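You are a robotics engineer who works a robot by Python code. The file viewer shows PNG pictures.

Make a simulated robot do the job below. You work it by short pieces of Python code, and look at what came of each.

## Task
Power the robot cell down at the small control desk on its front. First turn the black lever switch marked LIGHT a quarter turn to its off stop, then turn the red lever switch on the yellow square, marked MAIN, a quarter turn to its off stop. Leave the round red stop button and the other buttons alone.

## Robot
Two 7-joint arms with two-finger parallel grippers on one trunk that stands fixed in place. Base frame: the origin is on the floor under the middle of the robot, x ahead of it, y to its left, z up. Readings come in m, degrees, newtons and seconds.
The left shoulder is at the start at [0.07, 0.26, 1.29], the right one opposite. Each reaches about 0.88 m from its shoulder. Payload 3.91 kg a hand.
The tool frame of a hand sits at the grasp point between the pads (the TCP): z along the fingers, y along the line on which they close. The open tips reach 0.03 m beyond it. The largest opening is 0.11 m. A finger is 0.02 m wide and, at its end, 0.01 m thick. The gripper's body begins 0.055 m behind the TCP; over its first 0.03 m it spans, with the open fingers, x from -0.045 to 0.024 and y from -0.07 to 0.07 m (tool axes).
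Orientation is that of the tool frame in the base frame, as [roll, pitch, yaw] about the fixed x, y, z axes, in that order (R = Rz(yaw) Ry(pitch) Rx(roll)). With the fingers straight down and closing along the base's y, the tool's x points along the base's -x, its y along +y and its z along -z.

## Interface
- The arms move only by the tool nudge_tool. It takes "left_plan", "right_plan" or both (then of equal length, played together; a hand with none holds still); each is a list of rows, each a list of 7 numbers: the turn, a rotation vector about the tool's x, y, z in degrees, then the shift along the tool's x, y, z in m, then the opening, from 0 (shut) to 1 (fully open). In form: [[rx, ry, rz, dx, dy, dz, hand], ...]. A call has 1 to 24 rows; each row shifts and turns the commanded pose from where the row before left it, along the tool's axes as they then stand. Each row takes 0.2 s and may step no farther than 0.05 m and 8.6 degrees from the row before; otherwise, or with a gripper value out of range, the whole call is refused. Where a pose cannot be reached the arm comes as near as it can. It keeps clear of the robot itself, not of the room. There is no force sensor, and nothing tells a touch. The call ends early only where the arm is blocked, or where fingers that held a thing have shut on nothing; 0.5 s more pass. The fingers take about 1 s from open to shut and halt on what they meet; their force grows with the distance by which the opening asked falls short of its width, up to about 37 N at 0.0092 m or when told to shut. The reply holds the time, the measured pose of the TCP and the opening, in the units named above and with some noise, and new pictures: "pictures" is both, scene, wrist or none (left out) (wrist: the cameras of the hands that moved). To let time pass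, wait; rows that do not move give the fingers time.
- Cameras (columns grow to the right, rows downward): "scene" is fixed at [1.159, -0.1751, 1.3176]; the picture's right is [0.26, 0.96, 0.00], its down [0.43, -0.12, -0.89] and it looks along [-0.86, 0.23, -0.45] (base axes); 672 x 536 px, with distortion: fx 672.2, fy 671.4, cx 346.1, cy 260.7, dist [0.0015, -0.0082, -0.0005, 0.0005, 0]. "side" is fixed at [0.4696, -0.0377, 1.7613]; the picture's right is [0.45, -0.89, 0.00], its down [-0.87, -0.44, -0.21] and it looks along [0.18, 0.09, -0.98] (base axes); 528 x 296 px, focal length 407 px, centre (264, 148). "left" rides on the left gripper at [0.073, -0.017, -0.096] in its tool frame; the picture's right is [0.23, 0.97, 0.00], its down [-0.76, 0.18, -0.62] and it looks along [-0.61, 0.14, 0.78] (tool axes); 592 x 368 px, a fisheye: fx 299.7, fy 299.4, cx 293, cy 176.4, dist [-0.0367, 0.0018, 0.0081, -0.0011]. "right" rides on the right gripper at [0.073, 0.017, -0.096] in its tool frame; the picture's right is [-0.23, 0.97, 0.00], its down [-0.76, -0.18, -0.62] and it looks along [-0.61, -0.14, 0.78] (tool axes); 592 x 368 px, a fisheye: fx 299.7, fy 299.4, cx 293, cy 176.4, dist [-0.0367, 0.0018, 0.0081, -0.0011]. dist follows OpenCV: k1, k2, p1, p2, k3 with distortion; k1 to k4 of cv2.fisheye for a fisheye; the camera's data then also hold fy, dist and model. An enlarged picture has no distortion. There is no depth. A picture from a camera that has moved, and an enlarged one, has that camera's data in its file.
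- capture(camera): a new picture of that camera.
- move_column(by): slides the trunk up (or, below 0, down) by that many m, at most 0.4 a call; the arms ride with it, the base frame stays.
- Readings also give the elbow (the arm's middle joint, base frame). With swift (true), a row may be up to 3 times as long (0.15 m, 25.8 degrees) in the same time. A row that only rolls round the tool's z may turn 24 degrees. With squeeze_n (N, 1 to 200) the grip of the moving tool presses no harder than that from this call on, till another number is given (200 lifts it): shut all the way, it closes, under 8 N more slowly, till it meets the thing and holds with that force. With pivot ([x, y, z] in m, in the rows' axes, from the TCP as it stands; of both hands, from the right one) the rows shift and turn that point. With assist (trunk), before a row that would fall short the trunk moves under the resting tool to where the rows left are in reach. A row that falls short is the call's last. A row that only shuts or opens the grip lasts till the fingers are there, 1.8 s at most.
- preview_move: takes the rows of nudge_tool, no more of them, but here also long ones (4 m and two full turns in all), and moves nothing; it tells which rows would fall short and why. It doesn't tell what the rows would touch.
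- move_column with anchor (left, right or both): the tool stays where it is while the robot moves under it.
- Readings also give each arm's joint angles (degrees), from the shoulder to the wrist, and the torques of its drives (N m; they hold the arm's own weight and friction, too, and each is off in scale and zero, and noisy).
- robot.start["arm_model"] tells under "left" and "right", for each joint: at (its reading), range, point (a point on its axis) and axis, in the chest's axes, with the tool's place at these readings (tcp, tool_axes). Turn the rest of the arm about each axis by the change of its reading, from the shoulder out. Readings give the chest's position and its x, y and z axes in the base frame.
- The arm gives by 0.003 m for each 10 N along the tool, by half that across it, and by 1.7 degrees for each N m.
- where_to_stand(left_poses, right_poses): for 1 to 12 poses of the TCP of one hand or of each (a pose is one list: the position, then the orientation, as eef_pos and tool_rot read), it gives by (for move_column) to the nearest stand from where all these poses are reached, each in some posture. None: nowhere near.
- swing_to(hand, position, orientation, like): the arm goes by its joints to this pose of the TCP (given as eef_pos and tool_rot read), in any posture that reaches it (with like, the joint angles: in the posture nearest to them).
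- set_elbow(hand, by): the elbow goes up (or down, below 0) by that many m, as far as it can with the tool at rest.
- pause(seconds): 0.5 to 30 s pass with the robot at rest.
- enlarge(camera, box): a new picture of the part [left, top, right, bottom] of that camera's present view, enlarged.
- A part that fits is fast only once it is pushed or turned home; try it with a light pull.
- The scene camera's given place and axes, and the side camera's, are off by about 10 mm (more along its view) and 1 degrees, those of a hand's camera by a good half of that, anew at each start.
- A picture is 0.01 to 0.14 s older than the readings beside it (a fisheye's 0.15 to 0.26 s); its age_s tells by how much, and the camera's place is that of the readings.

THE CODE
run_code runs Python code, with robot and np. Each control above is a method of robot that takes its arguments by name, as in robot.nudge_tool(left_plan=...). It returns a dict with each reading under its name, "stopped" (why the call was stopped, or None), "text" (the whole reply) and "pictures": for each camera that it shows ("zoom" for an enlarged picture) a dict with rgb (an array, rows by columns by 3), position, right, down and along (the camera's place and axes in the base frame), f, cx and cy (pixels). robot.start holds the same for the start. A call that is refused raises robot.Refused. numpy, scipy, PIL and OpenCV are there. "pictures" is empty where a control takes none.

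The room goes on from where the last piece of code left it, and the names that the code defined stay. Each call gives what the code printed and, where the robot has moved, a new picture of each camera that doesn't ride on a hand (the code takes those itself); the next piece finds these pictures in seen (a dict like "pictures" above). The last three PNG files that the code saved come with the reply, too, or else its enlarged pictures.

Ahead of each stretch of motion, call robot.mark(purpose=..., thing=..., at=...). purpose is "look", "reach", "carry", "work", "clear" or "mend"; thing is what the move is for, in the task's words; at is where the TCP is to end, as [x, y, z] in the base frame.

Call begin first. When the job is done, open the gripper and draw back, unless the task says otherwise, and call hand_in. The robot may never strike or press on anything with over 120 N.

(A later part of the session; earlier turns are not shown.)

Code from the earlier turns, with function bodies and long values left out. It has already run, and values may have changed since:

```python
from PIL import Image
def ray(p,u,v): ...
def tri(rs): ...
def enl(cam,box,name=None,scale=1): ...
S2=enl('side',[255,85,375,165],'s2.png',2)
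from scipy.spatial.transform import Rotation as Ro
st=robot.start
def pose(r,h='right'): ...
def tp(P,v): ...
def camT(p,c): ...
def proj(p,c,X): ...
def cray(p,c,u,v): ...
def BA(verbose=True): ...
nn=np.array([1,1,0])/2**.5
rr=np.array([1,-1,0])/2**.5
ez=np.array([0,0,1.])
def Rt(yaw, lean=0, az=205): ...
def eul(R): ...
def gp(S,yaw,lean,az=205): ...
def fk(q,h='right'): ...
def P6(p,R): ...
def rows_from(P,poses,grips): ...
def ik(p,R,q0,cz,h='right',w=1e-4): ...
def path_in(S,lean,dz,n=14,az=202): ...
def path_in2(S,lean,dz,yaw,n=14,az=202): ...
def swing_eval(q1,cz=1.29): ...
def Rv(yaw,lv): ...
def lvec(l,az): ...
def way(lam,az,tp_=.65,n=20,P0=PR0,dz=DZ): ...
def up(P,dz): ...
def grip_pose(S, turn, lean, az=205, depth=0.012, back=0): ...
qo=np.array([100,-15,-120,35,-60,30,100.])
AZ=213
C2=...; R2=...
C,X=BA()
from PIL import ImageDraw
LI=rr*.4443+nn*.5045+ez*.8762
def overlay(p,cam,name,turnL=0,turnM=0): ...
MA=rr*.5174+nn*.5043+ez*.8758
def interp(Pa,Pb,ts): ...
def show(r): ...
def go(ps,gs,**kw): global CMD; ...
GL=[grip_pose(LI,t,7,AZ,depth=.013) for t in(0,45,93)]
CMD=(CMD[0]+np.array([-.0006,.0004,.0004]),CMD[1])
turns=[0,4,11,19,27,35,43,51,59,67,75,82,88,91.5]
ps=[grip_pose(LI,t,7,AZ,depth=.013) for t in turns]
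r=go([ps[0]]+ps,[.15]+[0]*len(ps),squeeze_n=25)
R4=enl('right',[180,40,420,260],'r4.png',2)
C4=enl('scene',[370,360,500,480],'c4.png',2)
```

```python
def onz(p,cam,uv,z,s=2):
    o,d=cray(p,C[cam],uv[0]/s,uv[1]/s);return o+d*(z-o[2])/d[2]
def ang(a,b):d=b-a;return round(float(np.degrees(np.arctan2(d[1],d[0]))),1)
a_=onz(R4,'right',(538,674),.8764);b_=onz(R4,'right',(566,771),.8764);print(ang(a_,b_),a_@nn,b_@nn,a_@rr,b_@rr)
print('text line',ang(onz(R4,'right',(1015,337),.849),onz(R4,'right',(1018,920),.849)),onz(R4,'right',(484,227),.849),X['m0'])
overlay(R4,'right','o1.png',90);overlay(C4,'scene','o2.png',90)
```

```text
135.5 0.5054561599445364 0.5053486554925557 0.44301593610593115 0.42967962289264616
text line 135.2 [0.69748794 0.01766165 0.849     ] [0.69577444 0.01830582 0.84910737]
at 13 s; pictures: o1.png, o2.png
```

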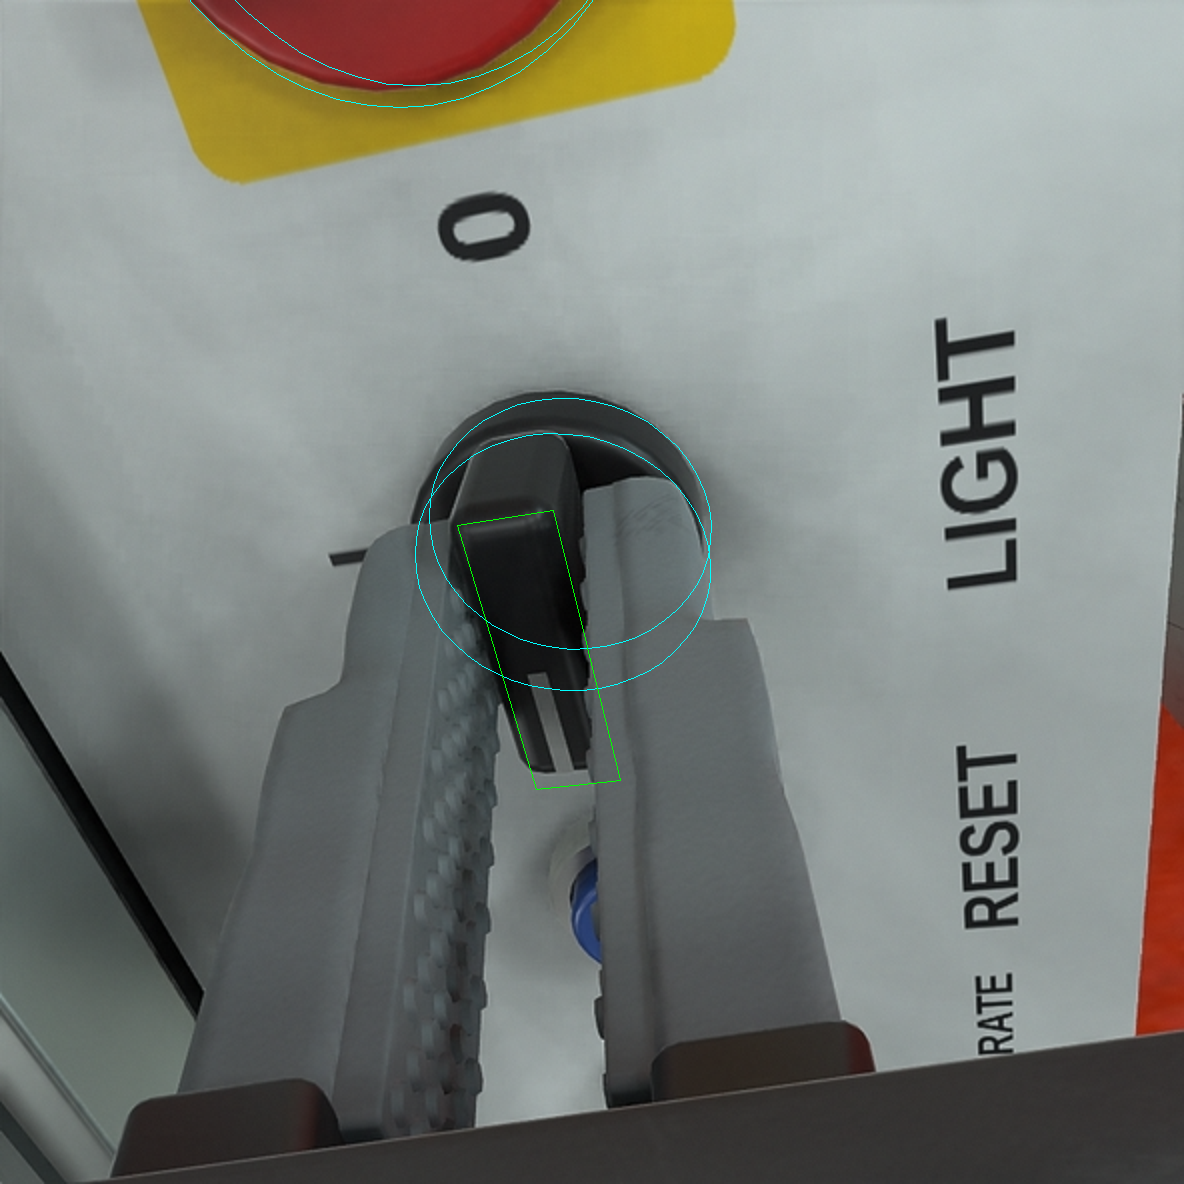

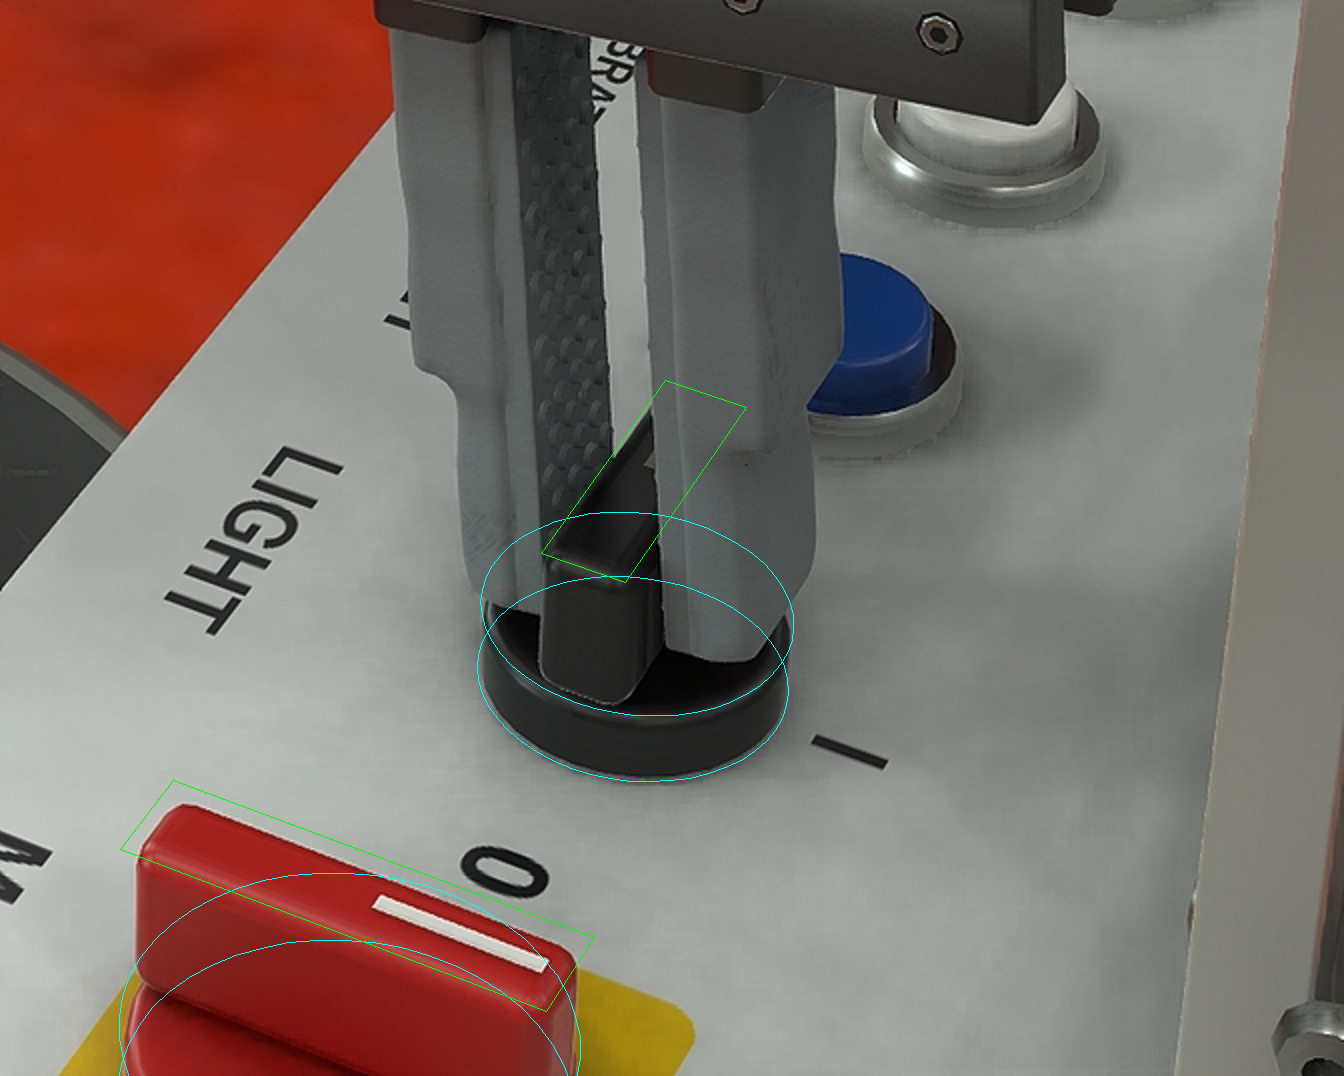

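```python
MA=rr*.5178+nn*.5045+ez*.8758
LM=11.5
print(ik(*grip_pose(MA,0,LM,AZ),qo,1.14),ik(*grip_pose(MA,0,10.5,AZ),qo,1.14))
lift=[CMD]+[grip_pose(LI,t,l,AZ,depth=.013,back=b) for t,l,b in((91,7.2,.008),(89,7.5,.02))]
cross=[];n=12
for i in range(1,n+1):
    t=i/n;u=.5*t+.5*(3*t*t-2*t**3)
    cross.append(grip_pose(LI+(MA-LI)*u,89-87*t,7.5+(LM-7.5)*u,AZ,depth=.012,back=.026+.014*np.sin(np.pi*t)**.7 if i<n else .026))
down=[grip_pose(MA,0,LM,AZ,depth=.012,back=b) for b in(.015,.005,0)]
allp=lift+cross+down+[grip_pose(MA,t,LM,AZ,depth=.012) for t in(30,60,93)]
pv=robot.preview_move(right_plan=rows_from(CMD,allp,[.28]*len(allp)))['text'];print(pv)
assert pv.startswith('every')
robot.mark(purpose='clear',thing='black lever switch marked LIGHT',at=CMD[0].tolist())
r=go(lift[:1],[.28])
robot.mark(purpose='reach',thing='red lever switch marked MAIN',at=down[-1][0].tolist())
ps=lift[1:]+cross+down
r=go(ps,[.28]*len(ps));PR5=pose(r)
R5=enl('right',[180,40,420,260],'r5.png',2)
C5=enl('scene',[340,390,480,520],'c5.png',2)
```

```text
(array([  96.65854468,  -18.51015489, -143.34287783,   24.57404385,
        -50.64646746,   47.40572965,  108.53479604]), np.float64(2.662932877862274e-07)) (array([  96.34686685,  -19.39353471, -146.99999483,   23.40095395,
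        -48.59155942,   50.78183461,  110.68049009]), np.float64(0.0006519050106355164))
every row is in reach
{'t': 14.1, 'stopped': None, 'right_eef_pos': [0.6706, 0.0396, 0.8937], 'right_tool_rot': [-173.4, -1.4, -43.7], 'right_gripper_width': 0.0303, 'right_joint angles': [102.7, -21.9, -145.3, 38.7, -45.0, 47.6, 32.4], 'right_joint torques': [25.86, 3.05, 1.34, -3.72, 0.06, -0.14, -0.13], 'left_eef_pos': [0.4977, 0.1727, 0.948]}
cmd [0.6685 0.041  0.893 ] [-173.2   -1.6  -43.7]
{'t': 18.0, 'stopped': None, 'right_eef_pos': [0.7189, -0.0126, 0.8931], 'right_tool_rot': [-177.5, 11.1, -134.4], 'right_gripper_width': 0.0303, 'right_joint angles': [96.7, -18.6, -143.6, 24.3, -50.9, 47.8, 108.2], 'right_joint torques': [26.68, 1.89, 0.46, -4.19, 0.38, -0.09, -0.13], 'left_eef_pos': [0.4977, 0.1729, 0.948]}
cmd [ 0.7189 -0.012   0.8933] [-177.5   11.2 -134.5]
{'position': array([ 0.6415, -0.0621,  0.9717]), 'right': array([-0.5328,  0.8463,  0.0011]), 'down': array([0.5461, 0.3428, 0.7643]), 'along': array([ 0.6465,  0.4079, -0.6447]), 'f': 634.6, 'cx': 276.0, 'cy': 367.4, 'age_s': 0.186} (592, 592, 3)
{'position': array([ 1.159 , -0.1751,  1.3176]), 'right': array([0.2625, 0.9649, 0.    ]), 'down': array([ 0.4332, -0.1179, -0.8935]), 'along': array([-0.8622,  0.2346, -0.449 ]), 'f': 2772.5, 'cx': 72.5, 'cy': -533.9, 'age_s': 0.07} (538, 672, 3)
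at 18 s; pictures: scene, side, r5.png, c5.png
```

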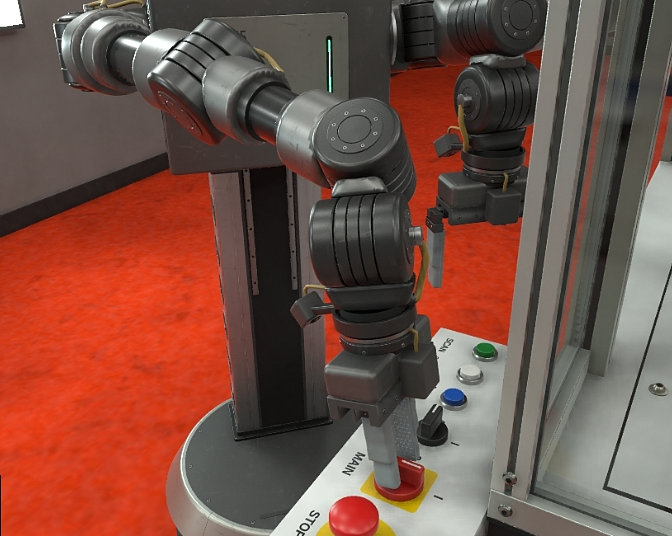

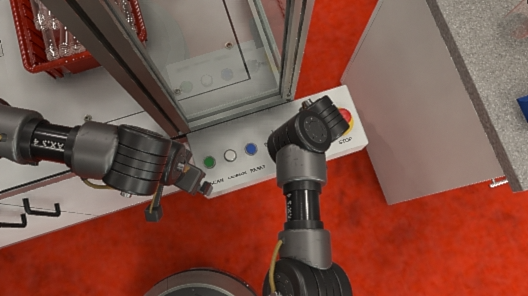

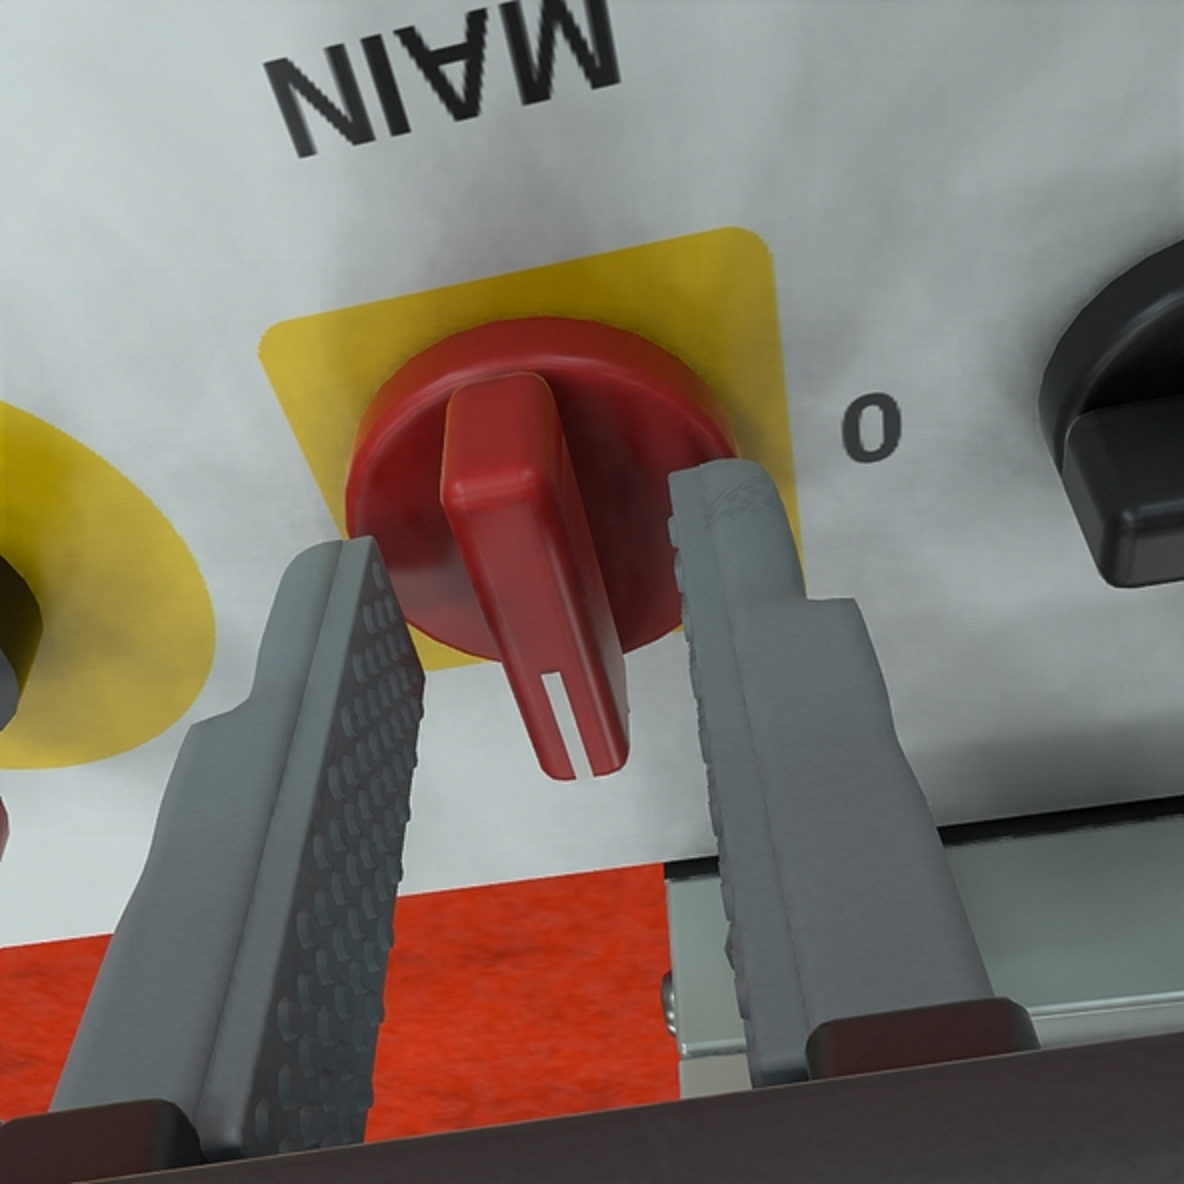

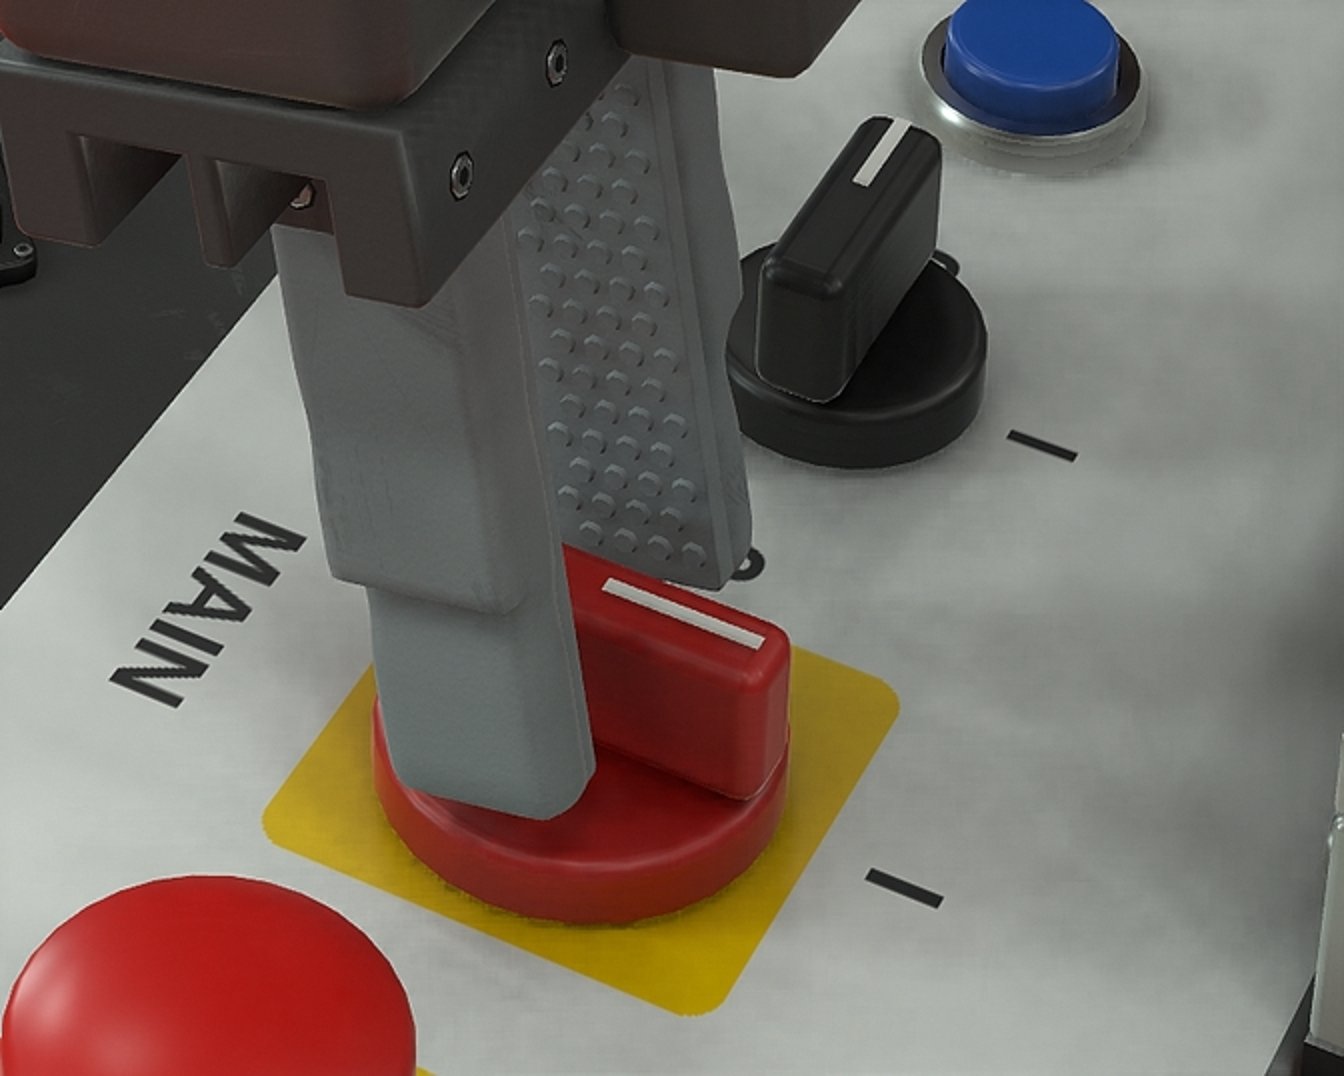

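```python
ps=[grip_pose(MA,t,LM,AZ,depth=.012) for t in turns]
robot.mark(purpose='work',thing='red lever switch marked MAIN',at=ps[-1][0].tolist())
r=go(ps,[0]*len(ps),squeeze_n=28);PR6=pose(r)
R6=enl('right',[180,40,420,260],'r6.png',2)
C6=enl('scene',[340,390,480,520],'c6.png',2)
overlay(R6,'right','r6.png',90,90);overlay(C6,'scene','c6.png',90,90)
```

```text
{'t': 22.0, 'stopped': None, 'right_eef_pos': [0.7202, -0.012, 0.8926], 'right_tool_rot': [-169.3, -2.0, -44.9], 'right_gripper_width': 0.0132, 'right_joint angles': [99.4, -17.0, -147.5, 31.8, -42.0, 48.2, 27.5], 'right_joint torques': [26.9, 2.64, 0.73, -2.85, -0.13, 0.33, -0.8], 'left_eef_pos': [0.4982, 0.1748, 0.9474]}
cmd [ 0.7189 -0.012   0.8933] [-168.8   -2.6  -44. ]
{'position': array([ 0.7441, -0.0855,  0.9855]), 'right': array([-0.8315, -0.5219, -0.1901]), 'down': array([-0.5149,  0.5956,  0.6165]), 'along': array([-0.2086,  0.6106, -0.764 ]), 'f': 634.6, 'cx': 276.0, 'cy': 367.4, 'age_s': 0.179} (592, 592, 3)
{'position': array([ 1.159 , -0.1751,  1.3176]), 'right': array([0.2625, 0.9649, 0.    ]), 'down': array([ 0.4332, -0.1179, -0.8935]), 'along': array([-0.8622,  0.2346, -0.449 ]), 'f': 2772.5, 'cx': 72.5, 'cy': -533.9, 'age_s': 0.062} (538, 672, 3)
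at 22 s; pictures: scene, side, r6.png, c6.png
```

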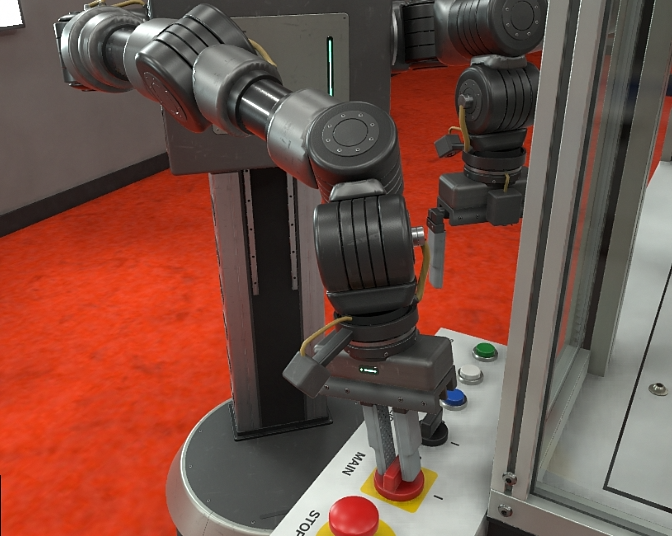

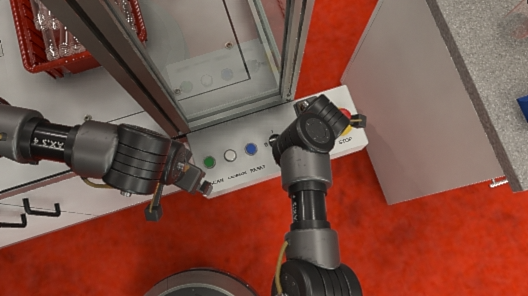

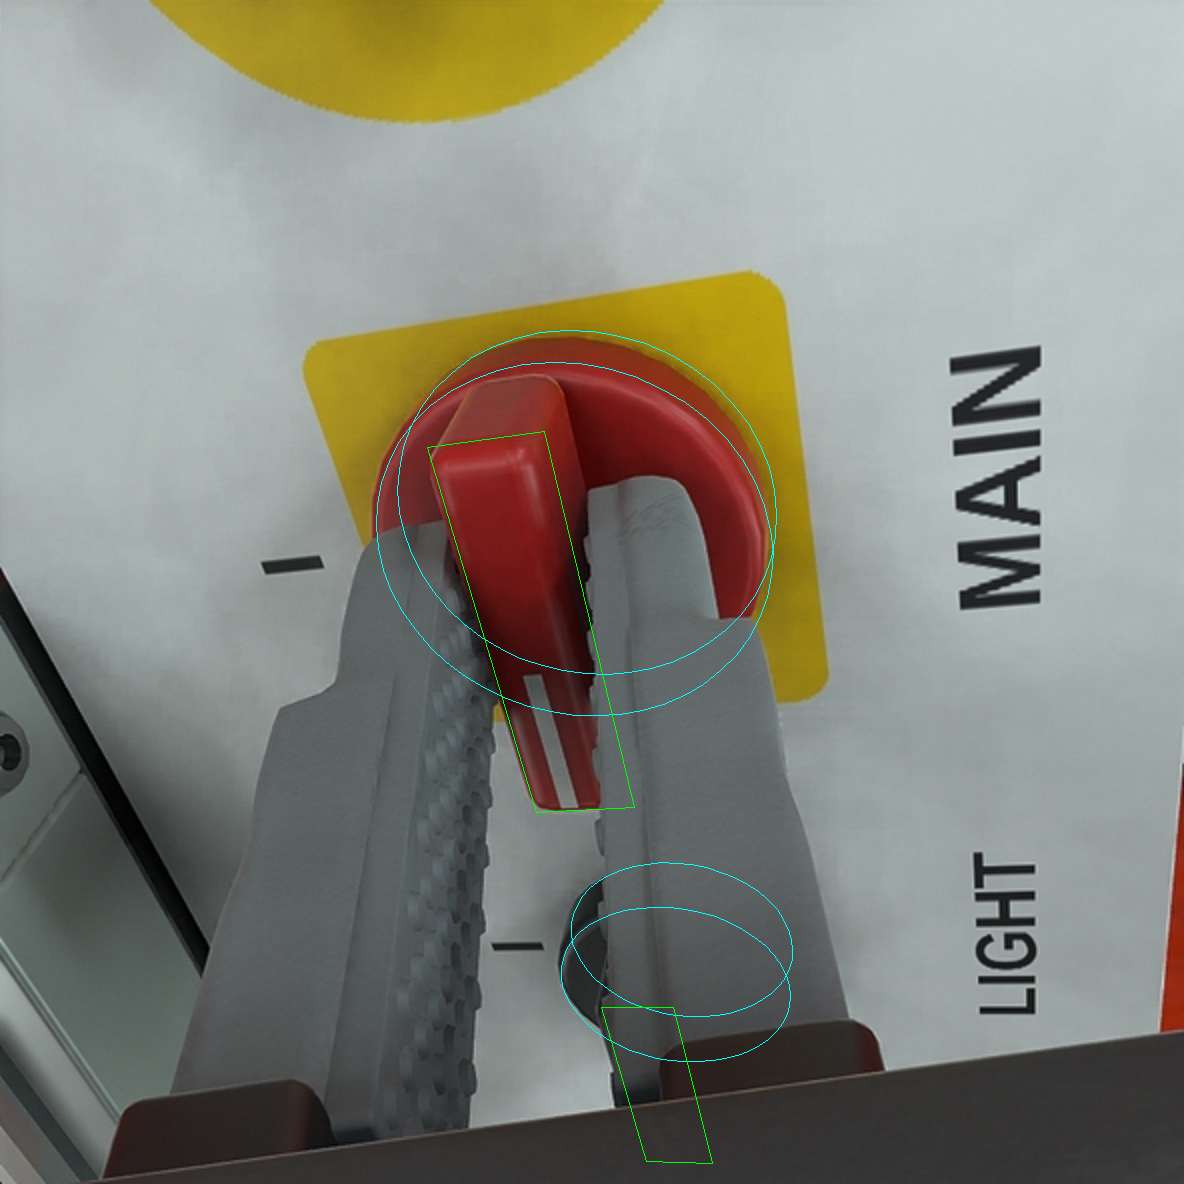

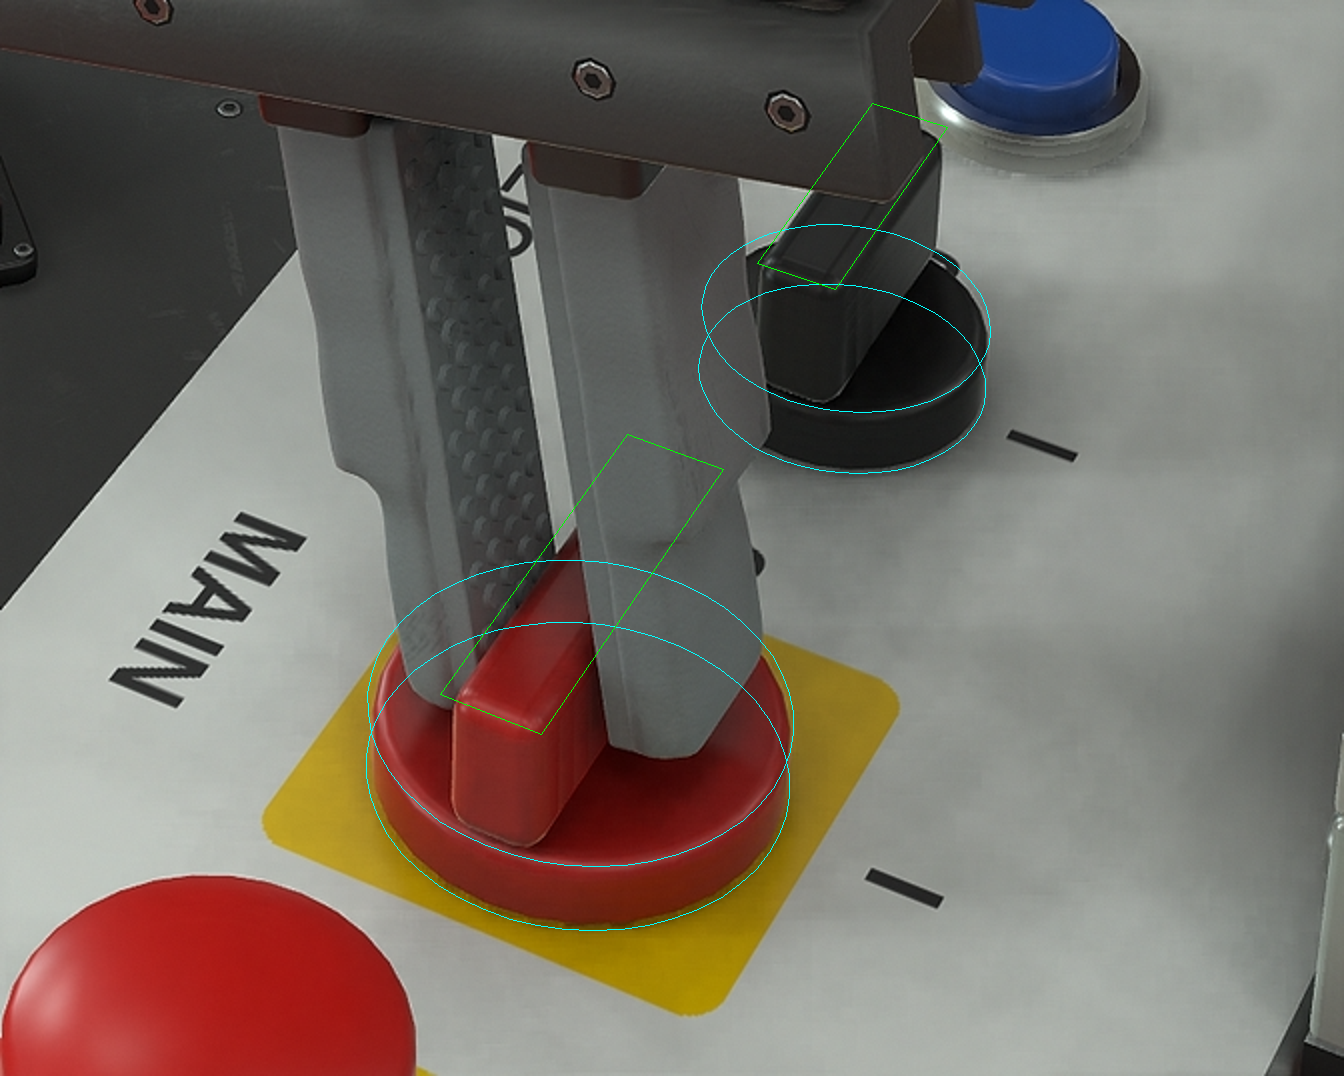

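```python
print(ang(onz(R6,'right',(532,675),.876),onz(R6,'right',(569,807),.876)),ang(onz(R6,'right',(1041,350),.849),onz(R6,'right',(1035,1013),.849)))
ps=[CMD]+[grip_pose(MA,91.5,LM,AZ,depth=.012,back=b) for b in(.008,.022,.036,.045)]
robot.mark(purpose='clear',thing='red lever switch marked MAIN',at=(ps[-1][0]+ez*.15).tolist())
r=go(ps,[.28,.35,.5,.6,.6])
r=robot.move_column(by=.15);print(r['text'])
C7=enl('scene',[330,370,490,520],'c7.png',2)
C8=enl('scene',[290,310,560,536],'c8.png',2)
R7=enl('right',[200,0,400,180],'r7.png',2)
```

```text
135.1 134.8
{'t': 23.8, 'stopped': None, 'right_eef_pos': [0.7136, -0.0177, 0.9381], 'right_tool_rot': [-169.0, -2.5, -43.8], 'right_gripper_width': 0.0666, 'right_joint angles': [105.8, -14.7, -143.5, 38.5, -45.1, 47.0, 25.8], 'right_joint torques': [26.29, 2.18, 0.54, -4.48, 0.23, -0.06, -0.19], 'left_eef_pos': [0.4985, 0.1743, 0.9487]}
cmd [ 0.7113 -0.0169  0.9374] [-168.8   -2.6  -44. ]
t: 26.3
left_eef_pos: [0.4995, 0.1736, 1.0965]
left_tool_rot: [180.0, -0.1, 180.0]
left_gripper_width: 0.1099
left_joint angles: [106.0, 25.3, -99.2, 107.7, -83.4, 13.0, 172.0]
left_joint torques: [21.53, 0.67, 5.42, -0.19, -0.01, 0.05, 0.19]
left_elbow: [0.4113, 0.3929, 1.3842]
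right_eef_pos: [0.7132, -0.0179, 1.0869]
right_tool_rot: [-169.1, -2.5, -43.8]
right_gripper_width: 0.0666
right_joint angles: [105.9, -14.7, -143.6, 38.8, -44.8, 47.0, 26.1]
right_joint torques: [27.31, 2.82, 1.21, -3.82, 0.13, -0.22, -0.17]
right_elbow: [0.4234, -0.1476, 1.363]
trunk travel left (down, up): [-0.8, 0.14]
chest position: [0.0001, 0.0003, 1.2888]
chest axes: [[1.0, 0.0, -0.0008], [0.0, 1.0, -0.0002], [0.0008, 0.0002, 1.0]]
{'position': array([ 1.159 , -0.1751,  1.3176]), 'right': array([0.2625, 0.9649, 0.    ]), 'down': array([ 0.4332, -0.1179, -0.8935]), 'along': array([-0.8622,  0.2346, -0.449 ]), 'f': 2404.1, 'cx': 107.6, 'cy': -391.5, 'age_s': 0.098} (538, 672, 3)
{'position': array([ 1.159 , -0.1751,  1.3176]), 'right': array([0.2625, 0.9649, 0.    ]), 'down': array([ 0.4332, -0.1179, -0.8935]), 'along': array([-0.8622,  0.2346, -0.449 ]), 'f': 1596.0, 'cx': 148.7, 'cy': -117.3, 'age_s': 0.098} (538, 672, 3)
{'position': array([ 0.7389, -0.0892,  1.1792]), 'right': array([-0.8199, -0.5386, -0.1943]), 'down': array([-0.5309,  0.5881,  0.6101]), 'along': array([-0.2144,  0.6034, -0.7681]), 'f': 730.1, 'cx': 272.8, 'cy': 554.4, 'age_s': 0.181} (592, 592, 3)
at 26 s; pictures: scene, side, c7.png, c8.png, r7.png
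```

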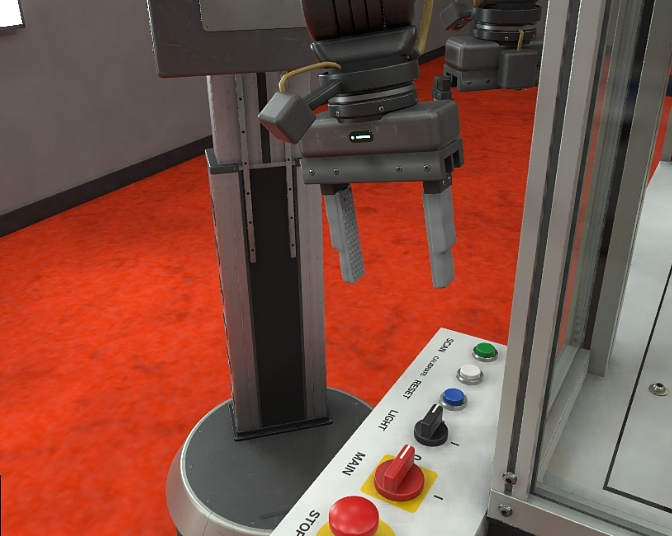

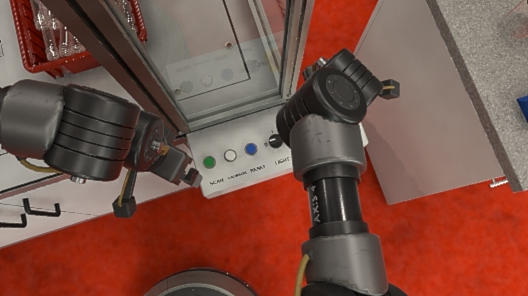

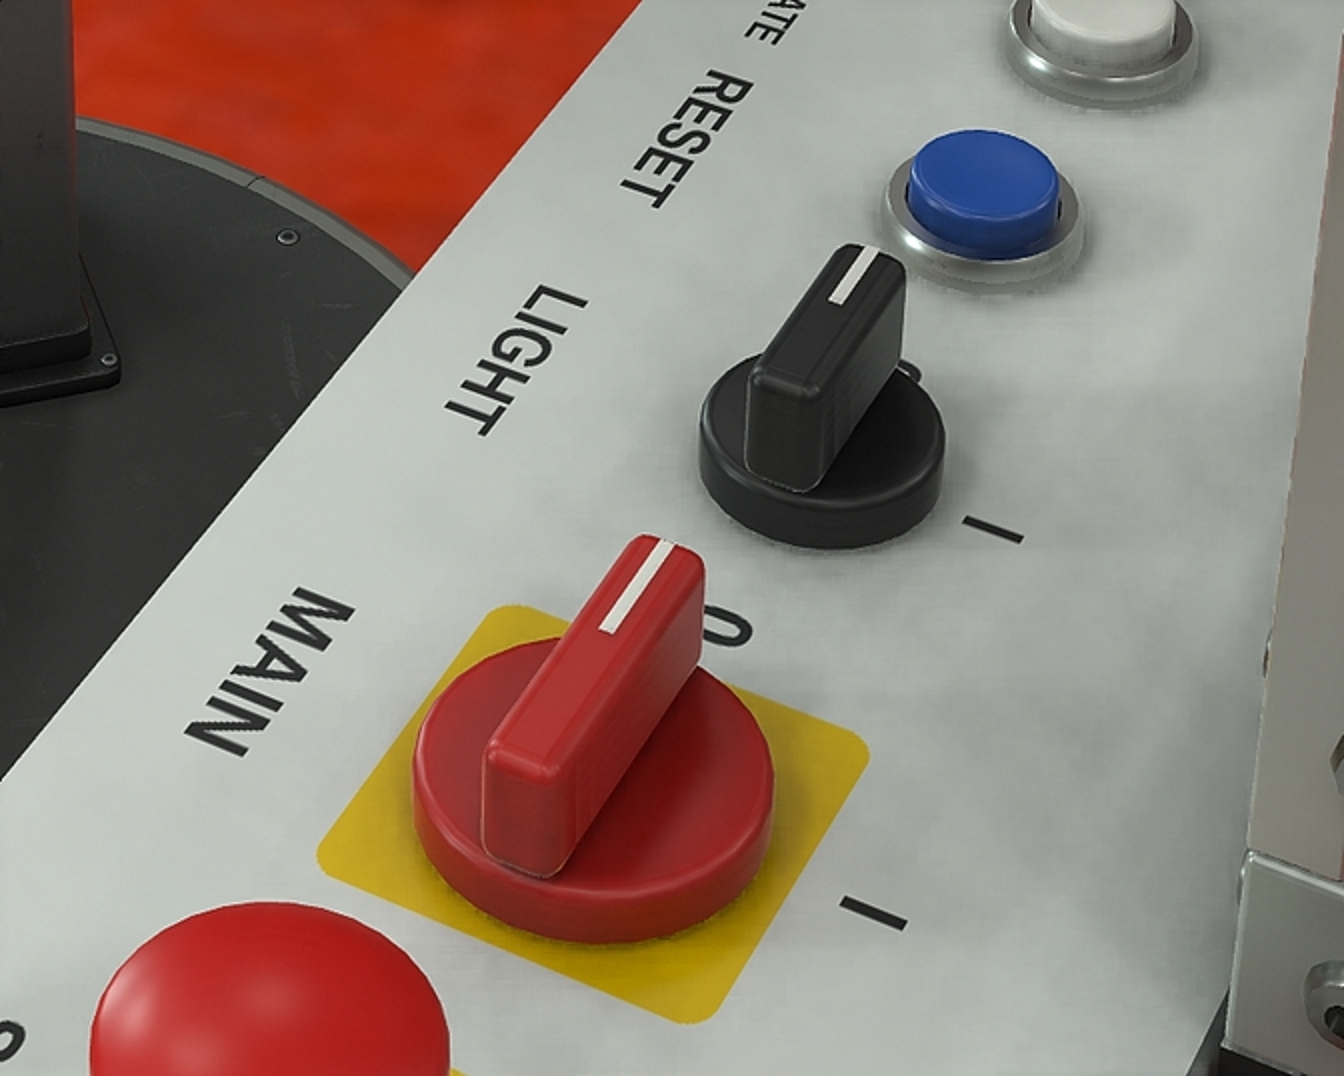

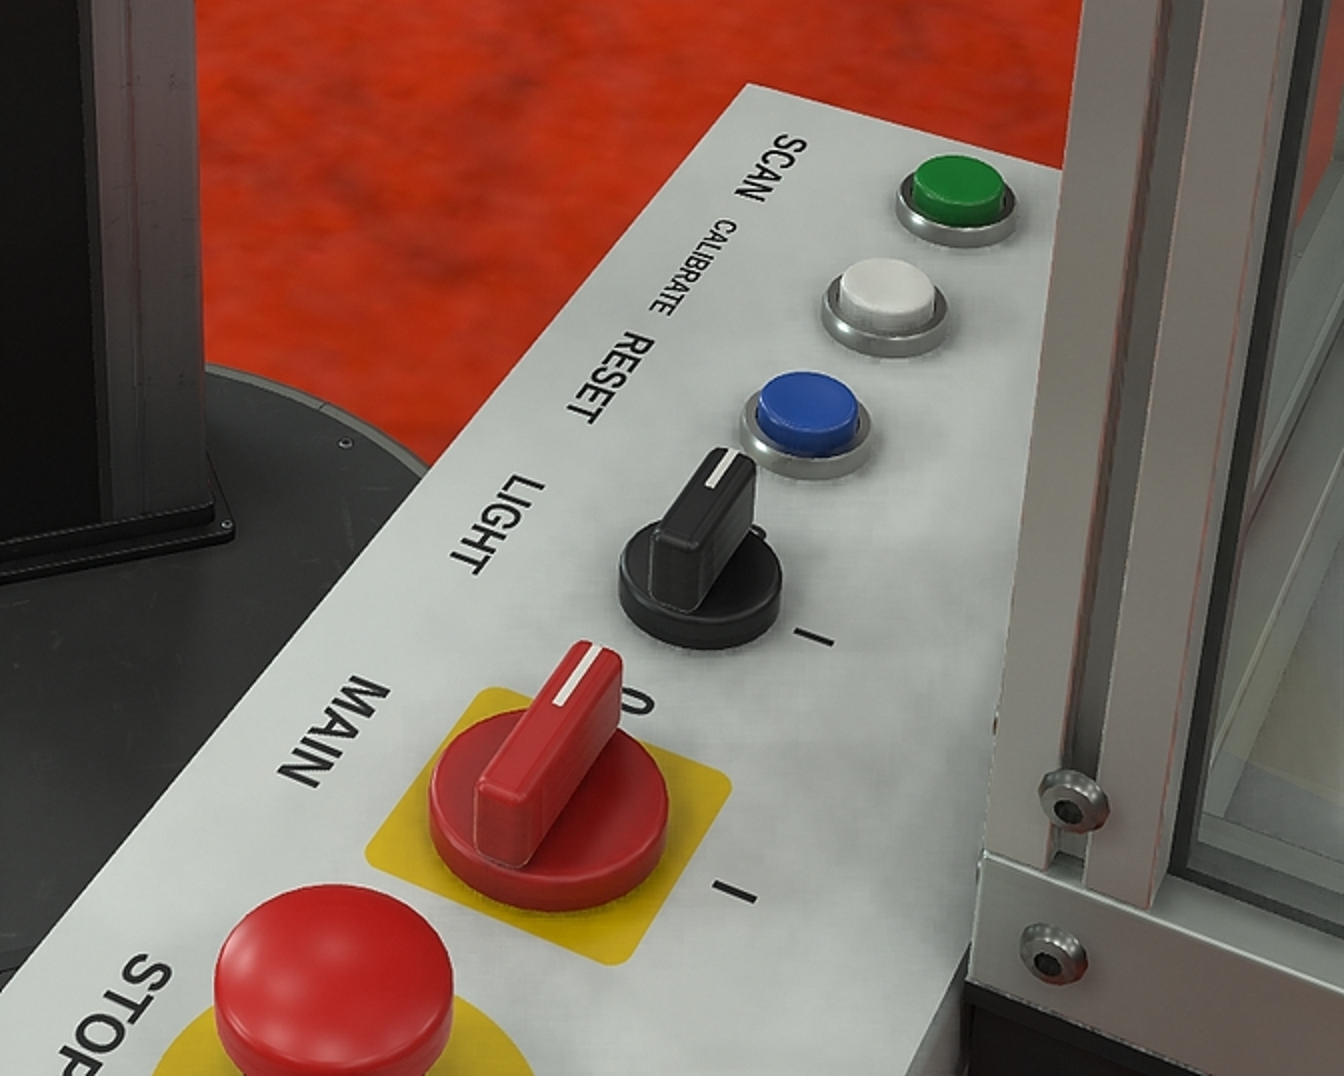

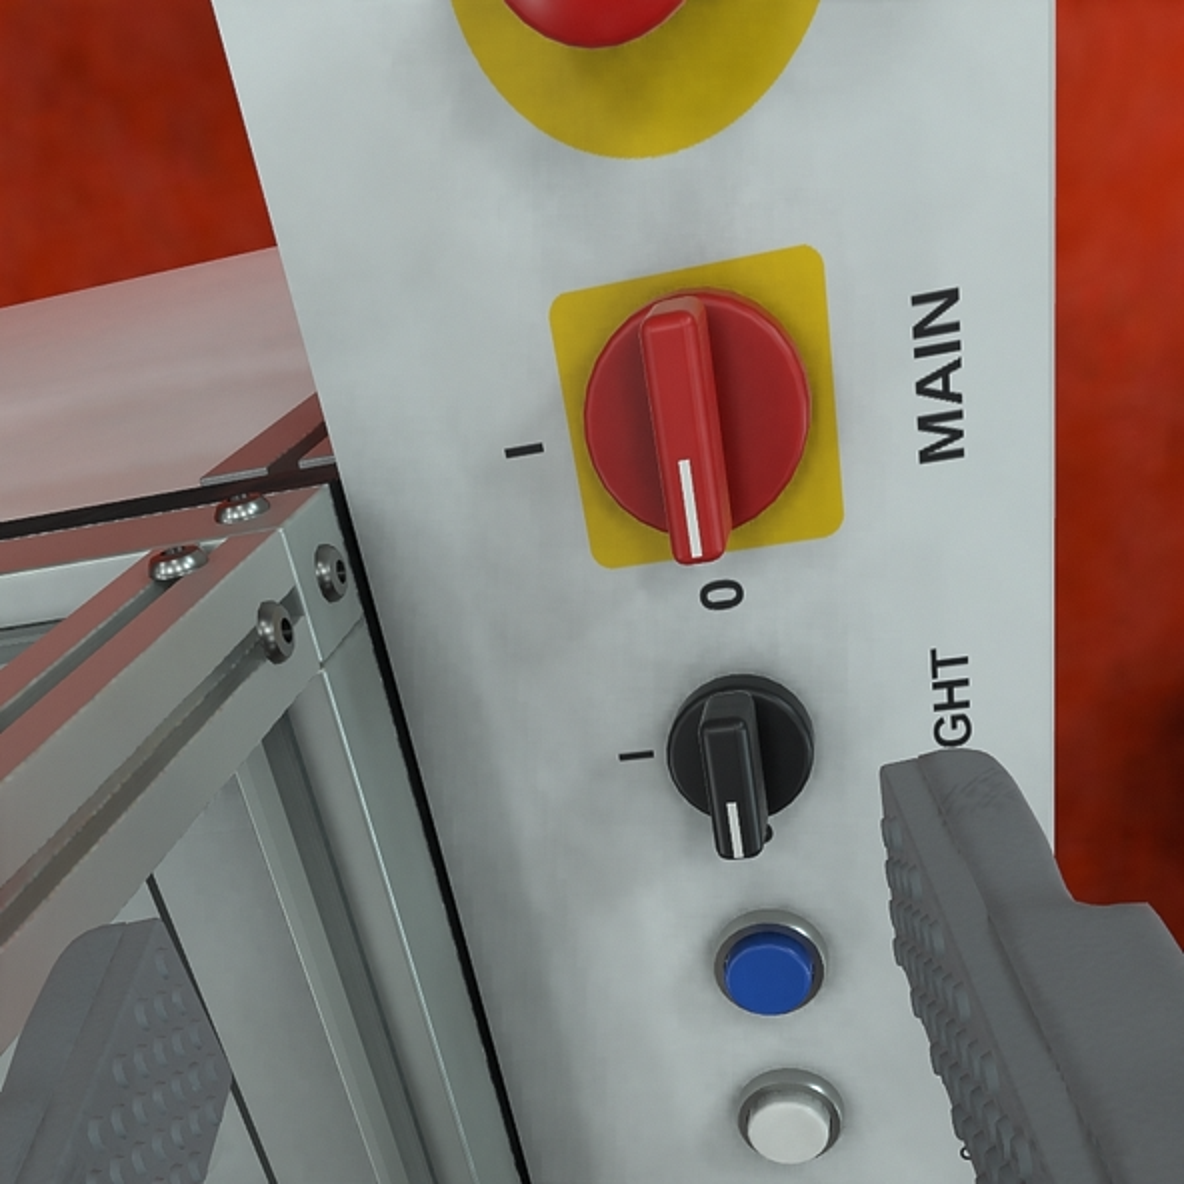

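```python
print('MAIN',ang(onz(R7,'right',(684,461),.876),onz(R7,'right',(697,556),.876)),'LIGHT',ang(onz(R7,'right',(731,803),.8764),onz(R7,'right',(739,857),.8764)),'desk edge',ang(onz(R7,'right',(1055,10),.849),onz(R7,'right',(1055,840),.849)))
Image.fromarray(np.hstack([st['pictures']['side']['rgb'],seen['side']['rgb']])).save('cmp1.png')
Image.fromarray(np.hstack([st['pictures']['scene']['rgb'],seen['scene']['rgb']])).save('cmp2.png')
l2=robot.capture(camera='left')['pictures']['left']['rgb']
Image.fromarray(np.hstack([np.array(Image.open('l.png')),l2])).save('cmp3.png')
```

```text
MAIN 135.0 LIGHT 135.6 desk edge 135.1
at 26 s; pictures: cmp1.png, cmp2.png, cmp3.png
```

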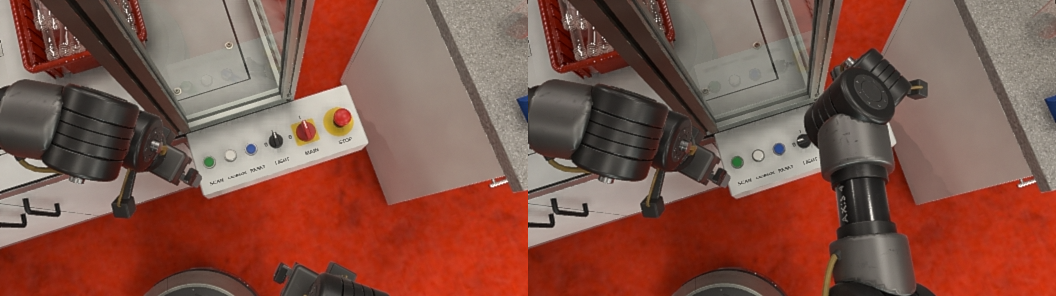

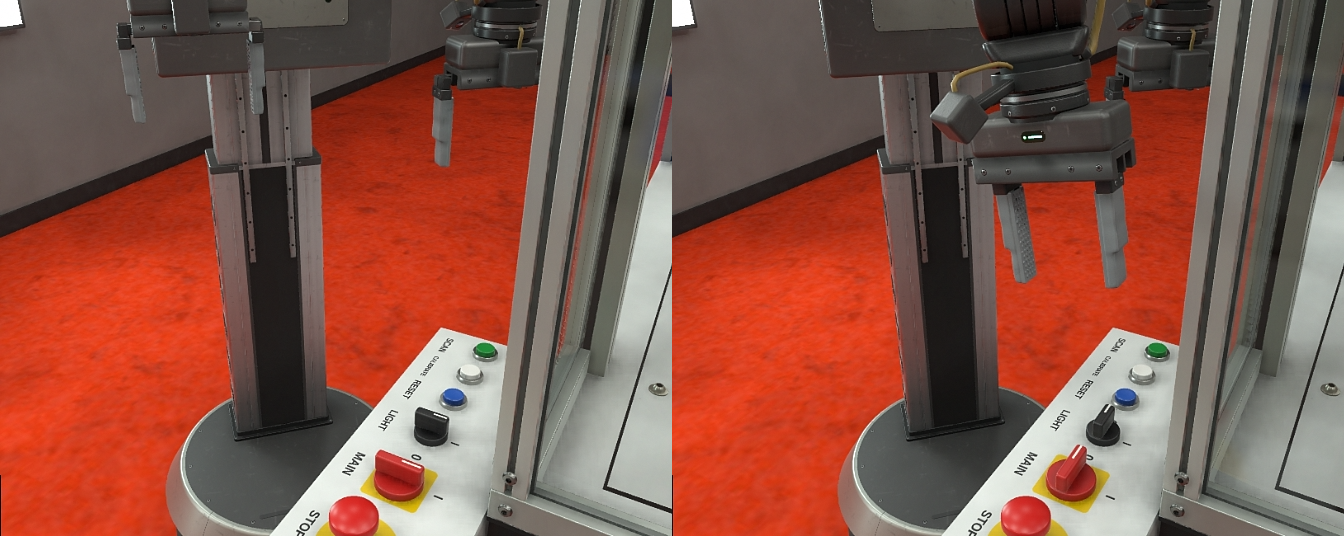

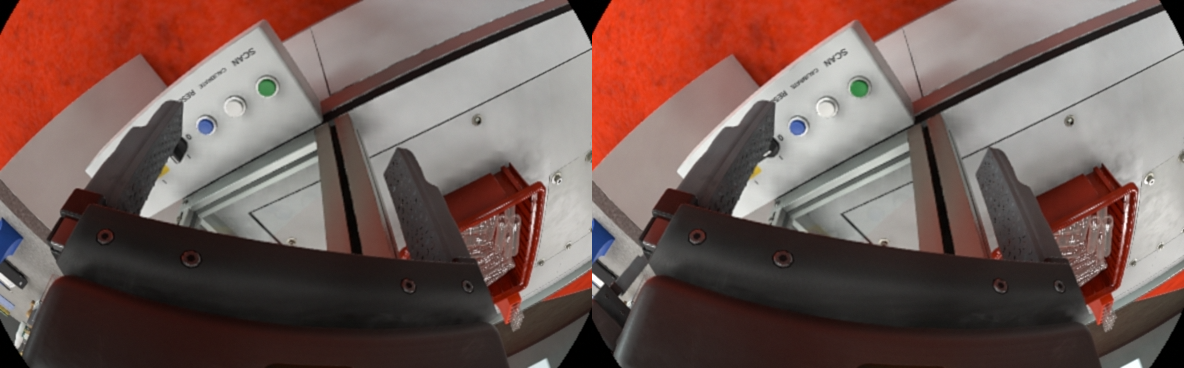

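Request:
hand_in()

```text
Handed in.
```

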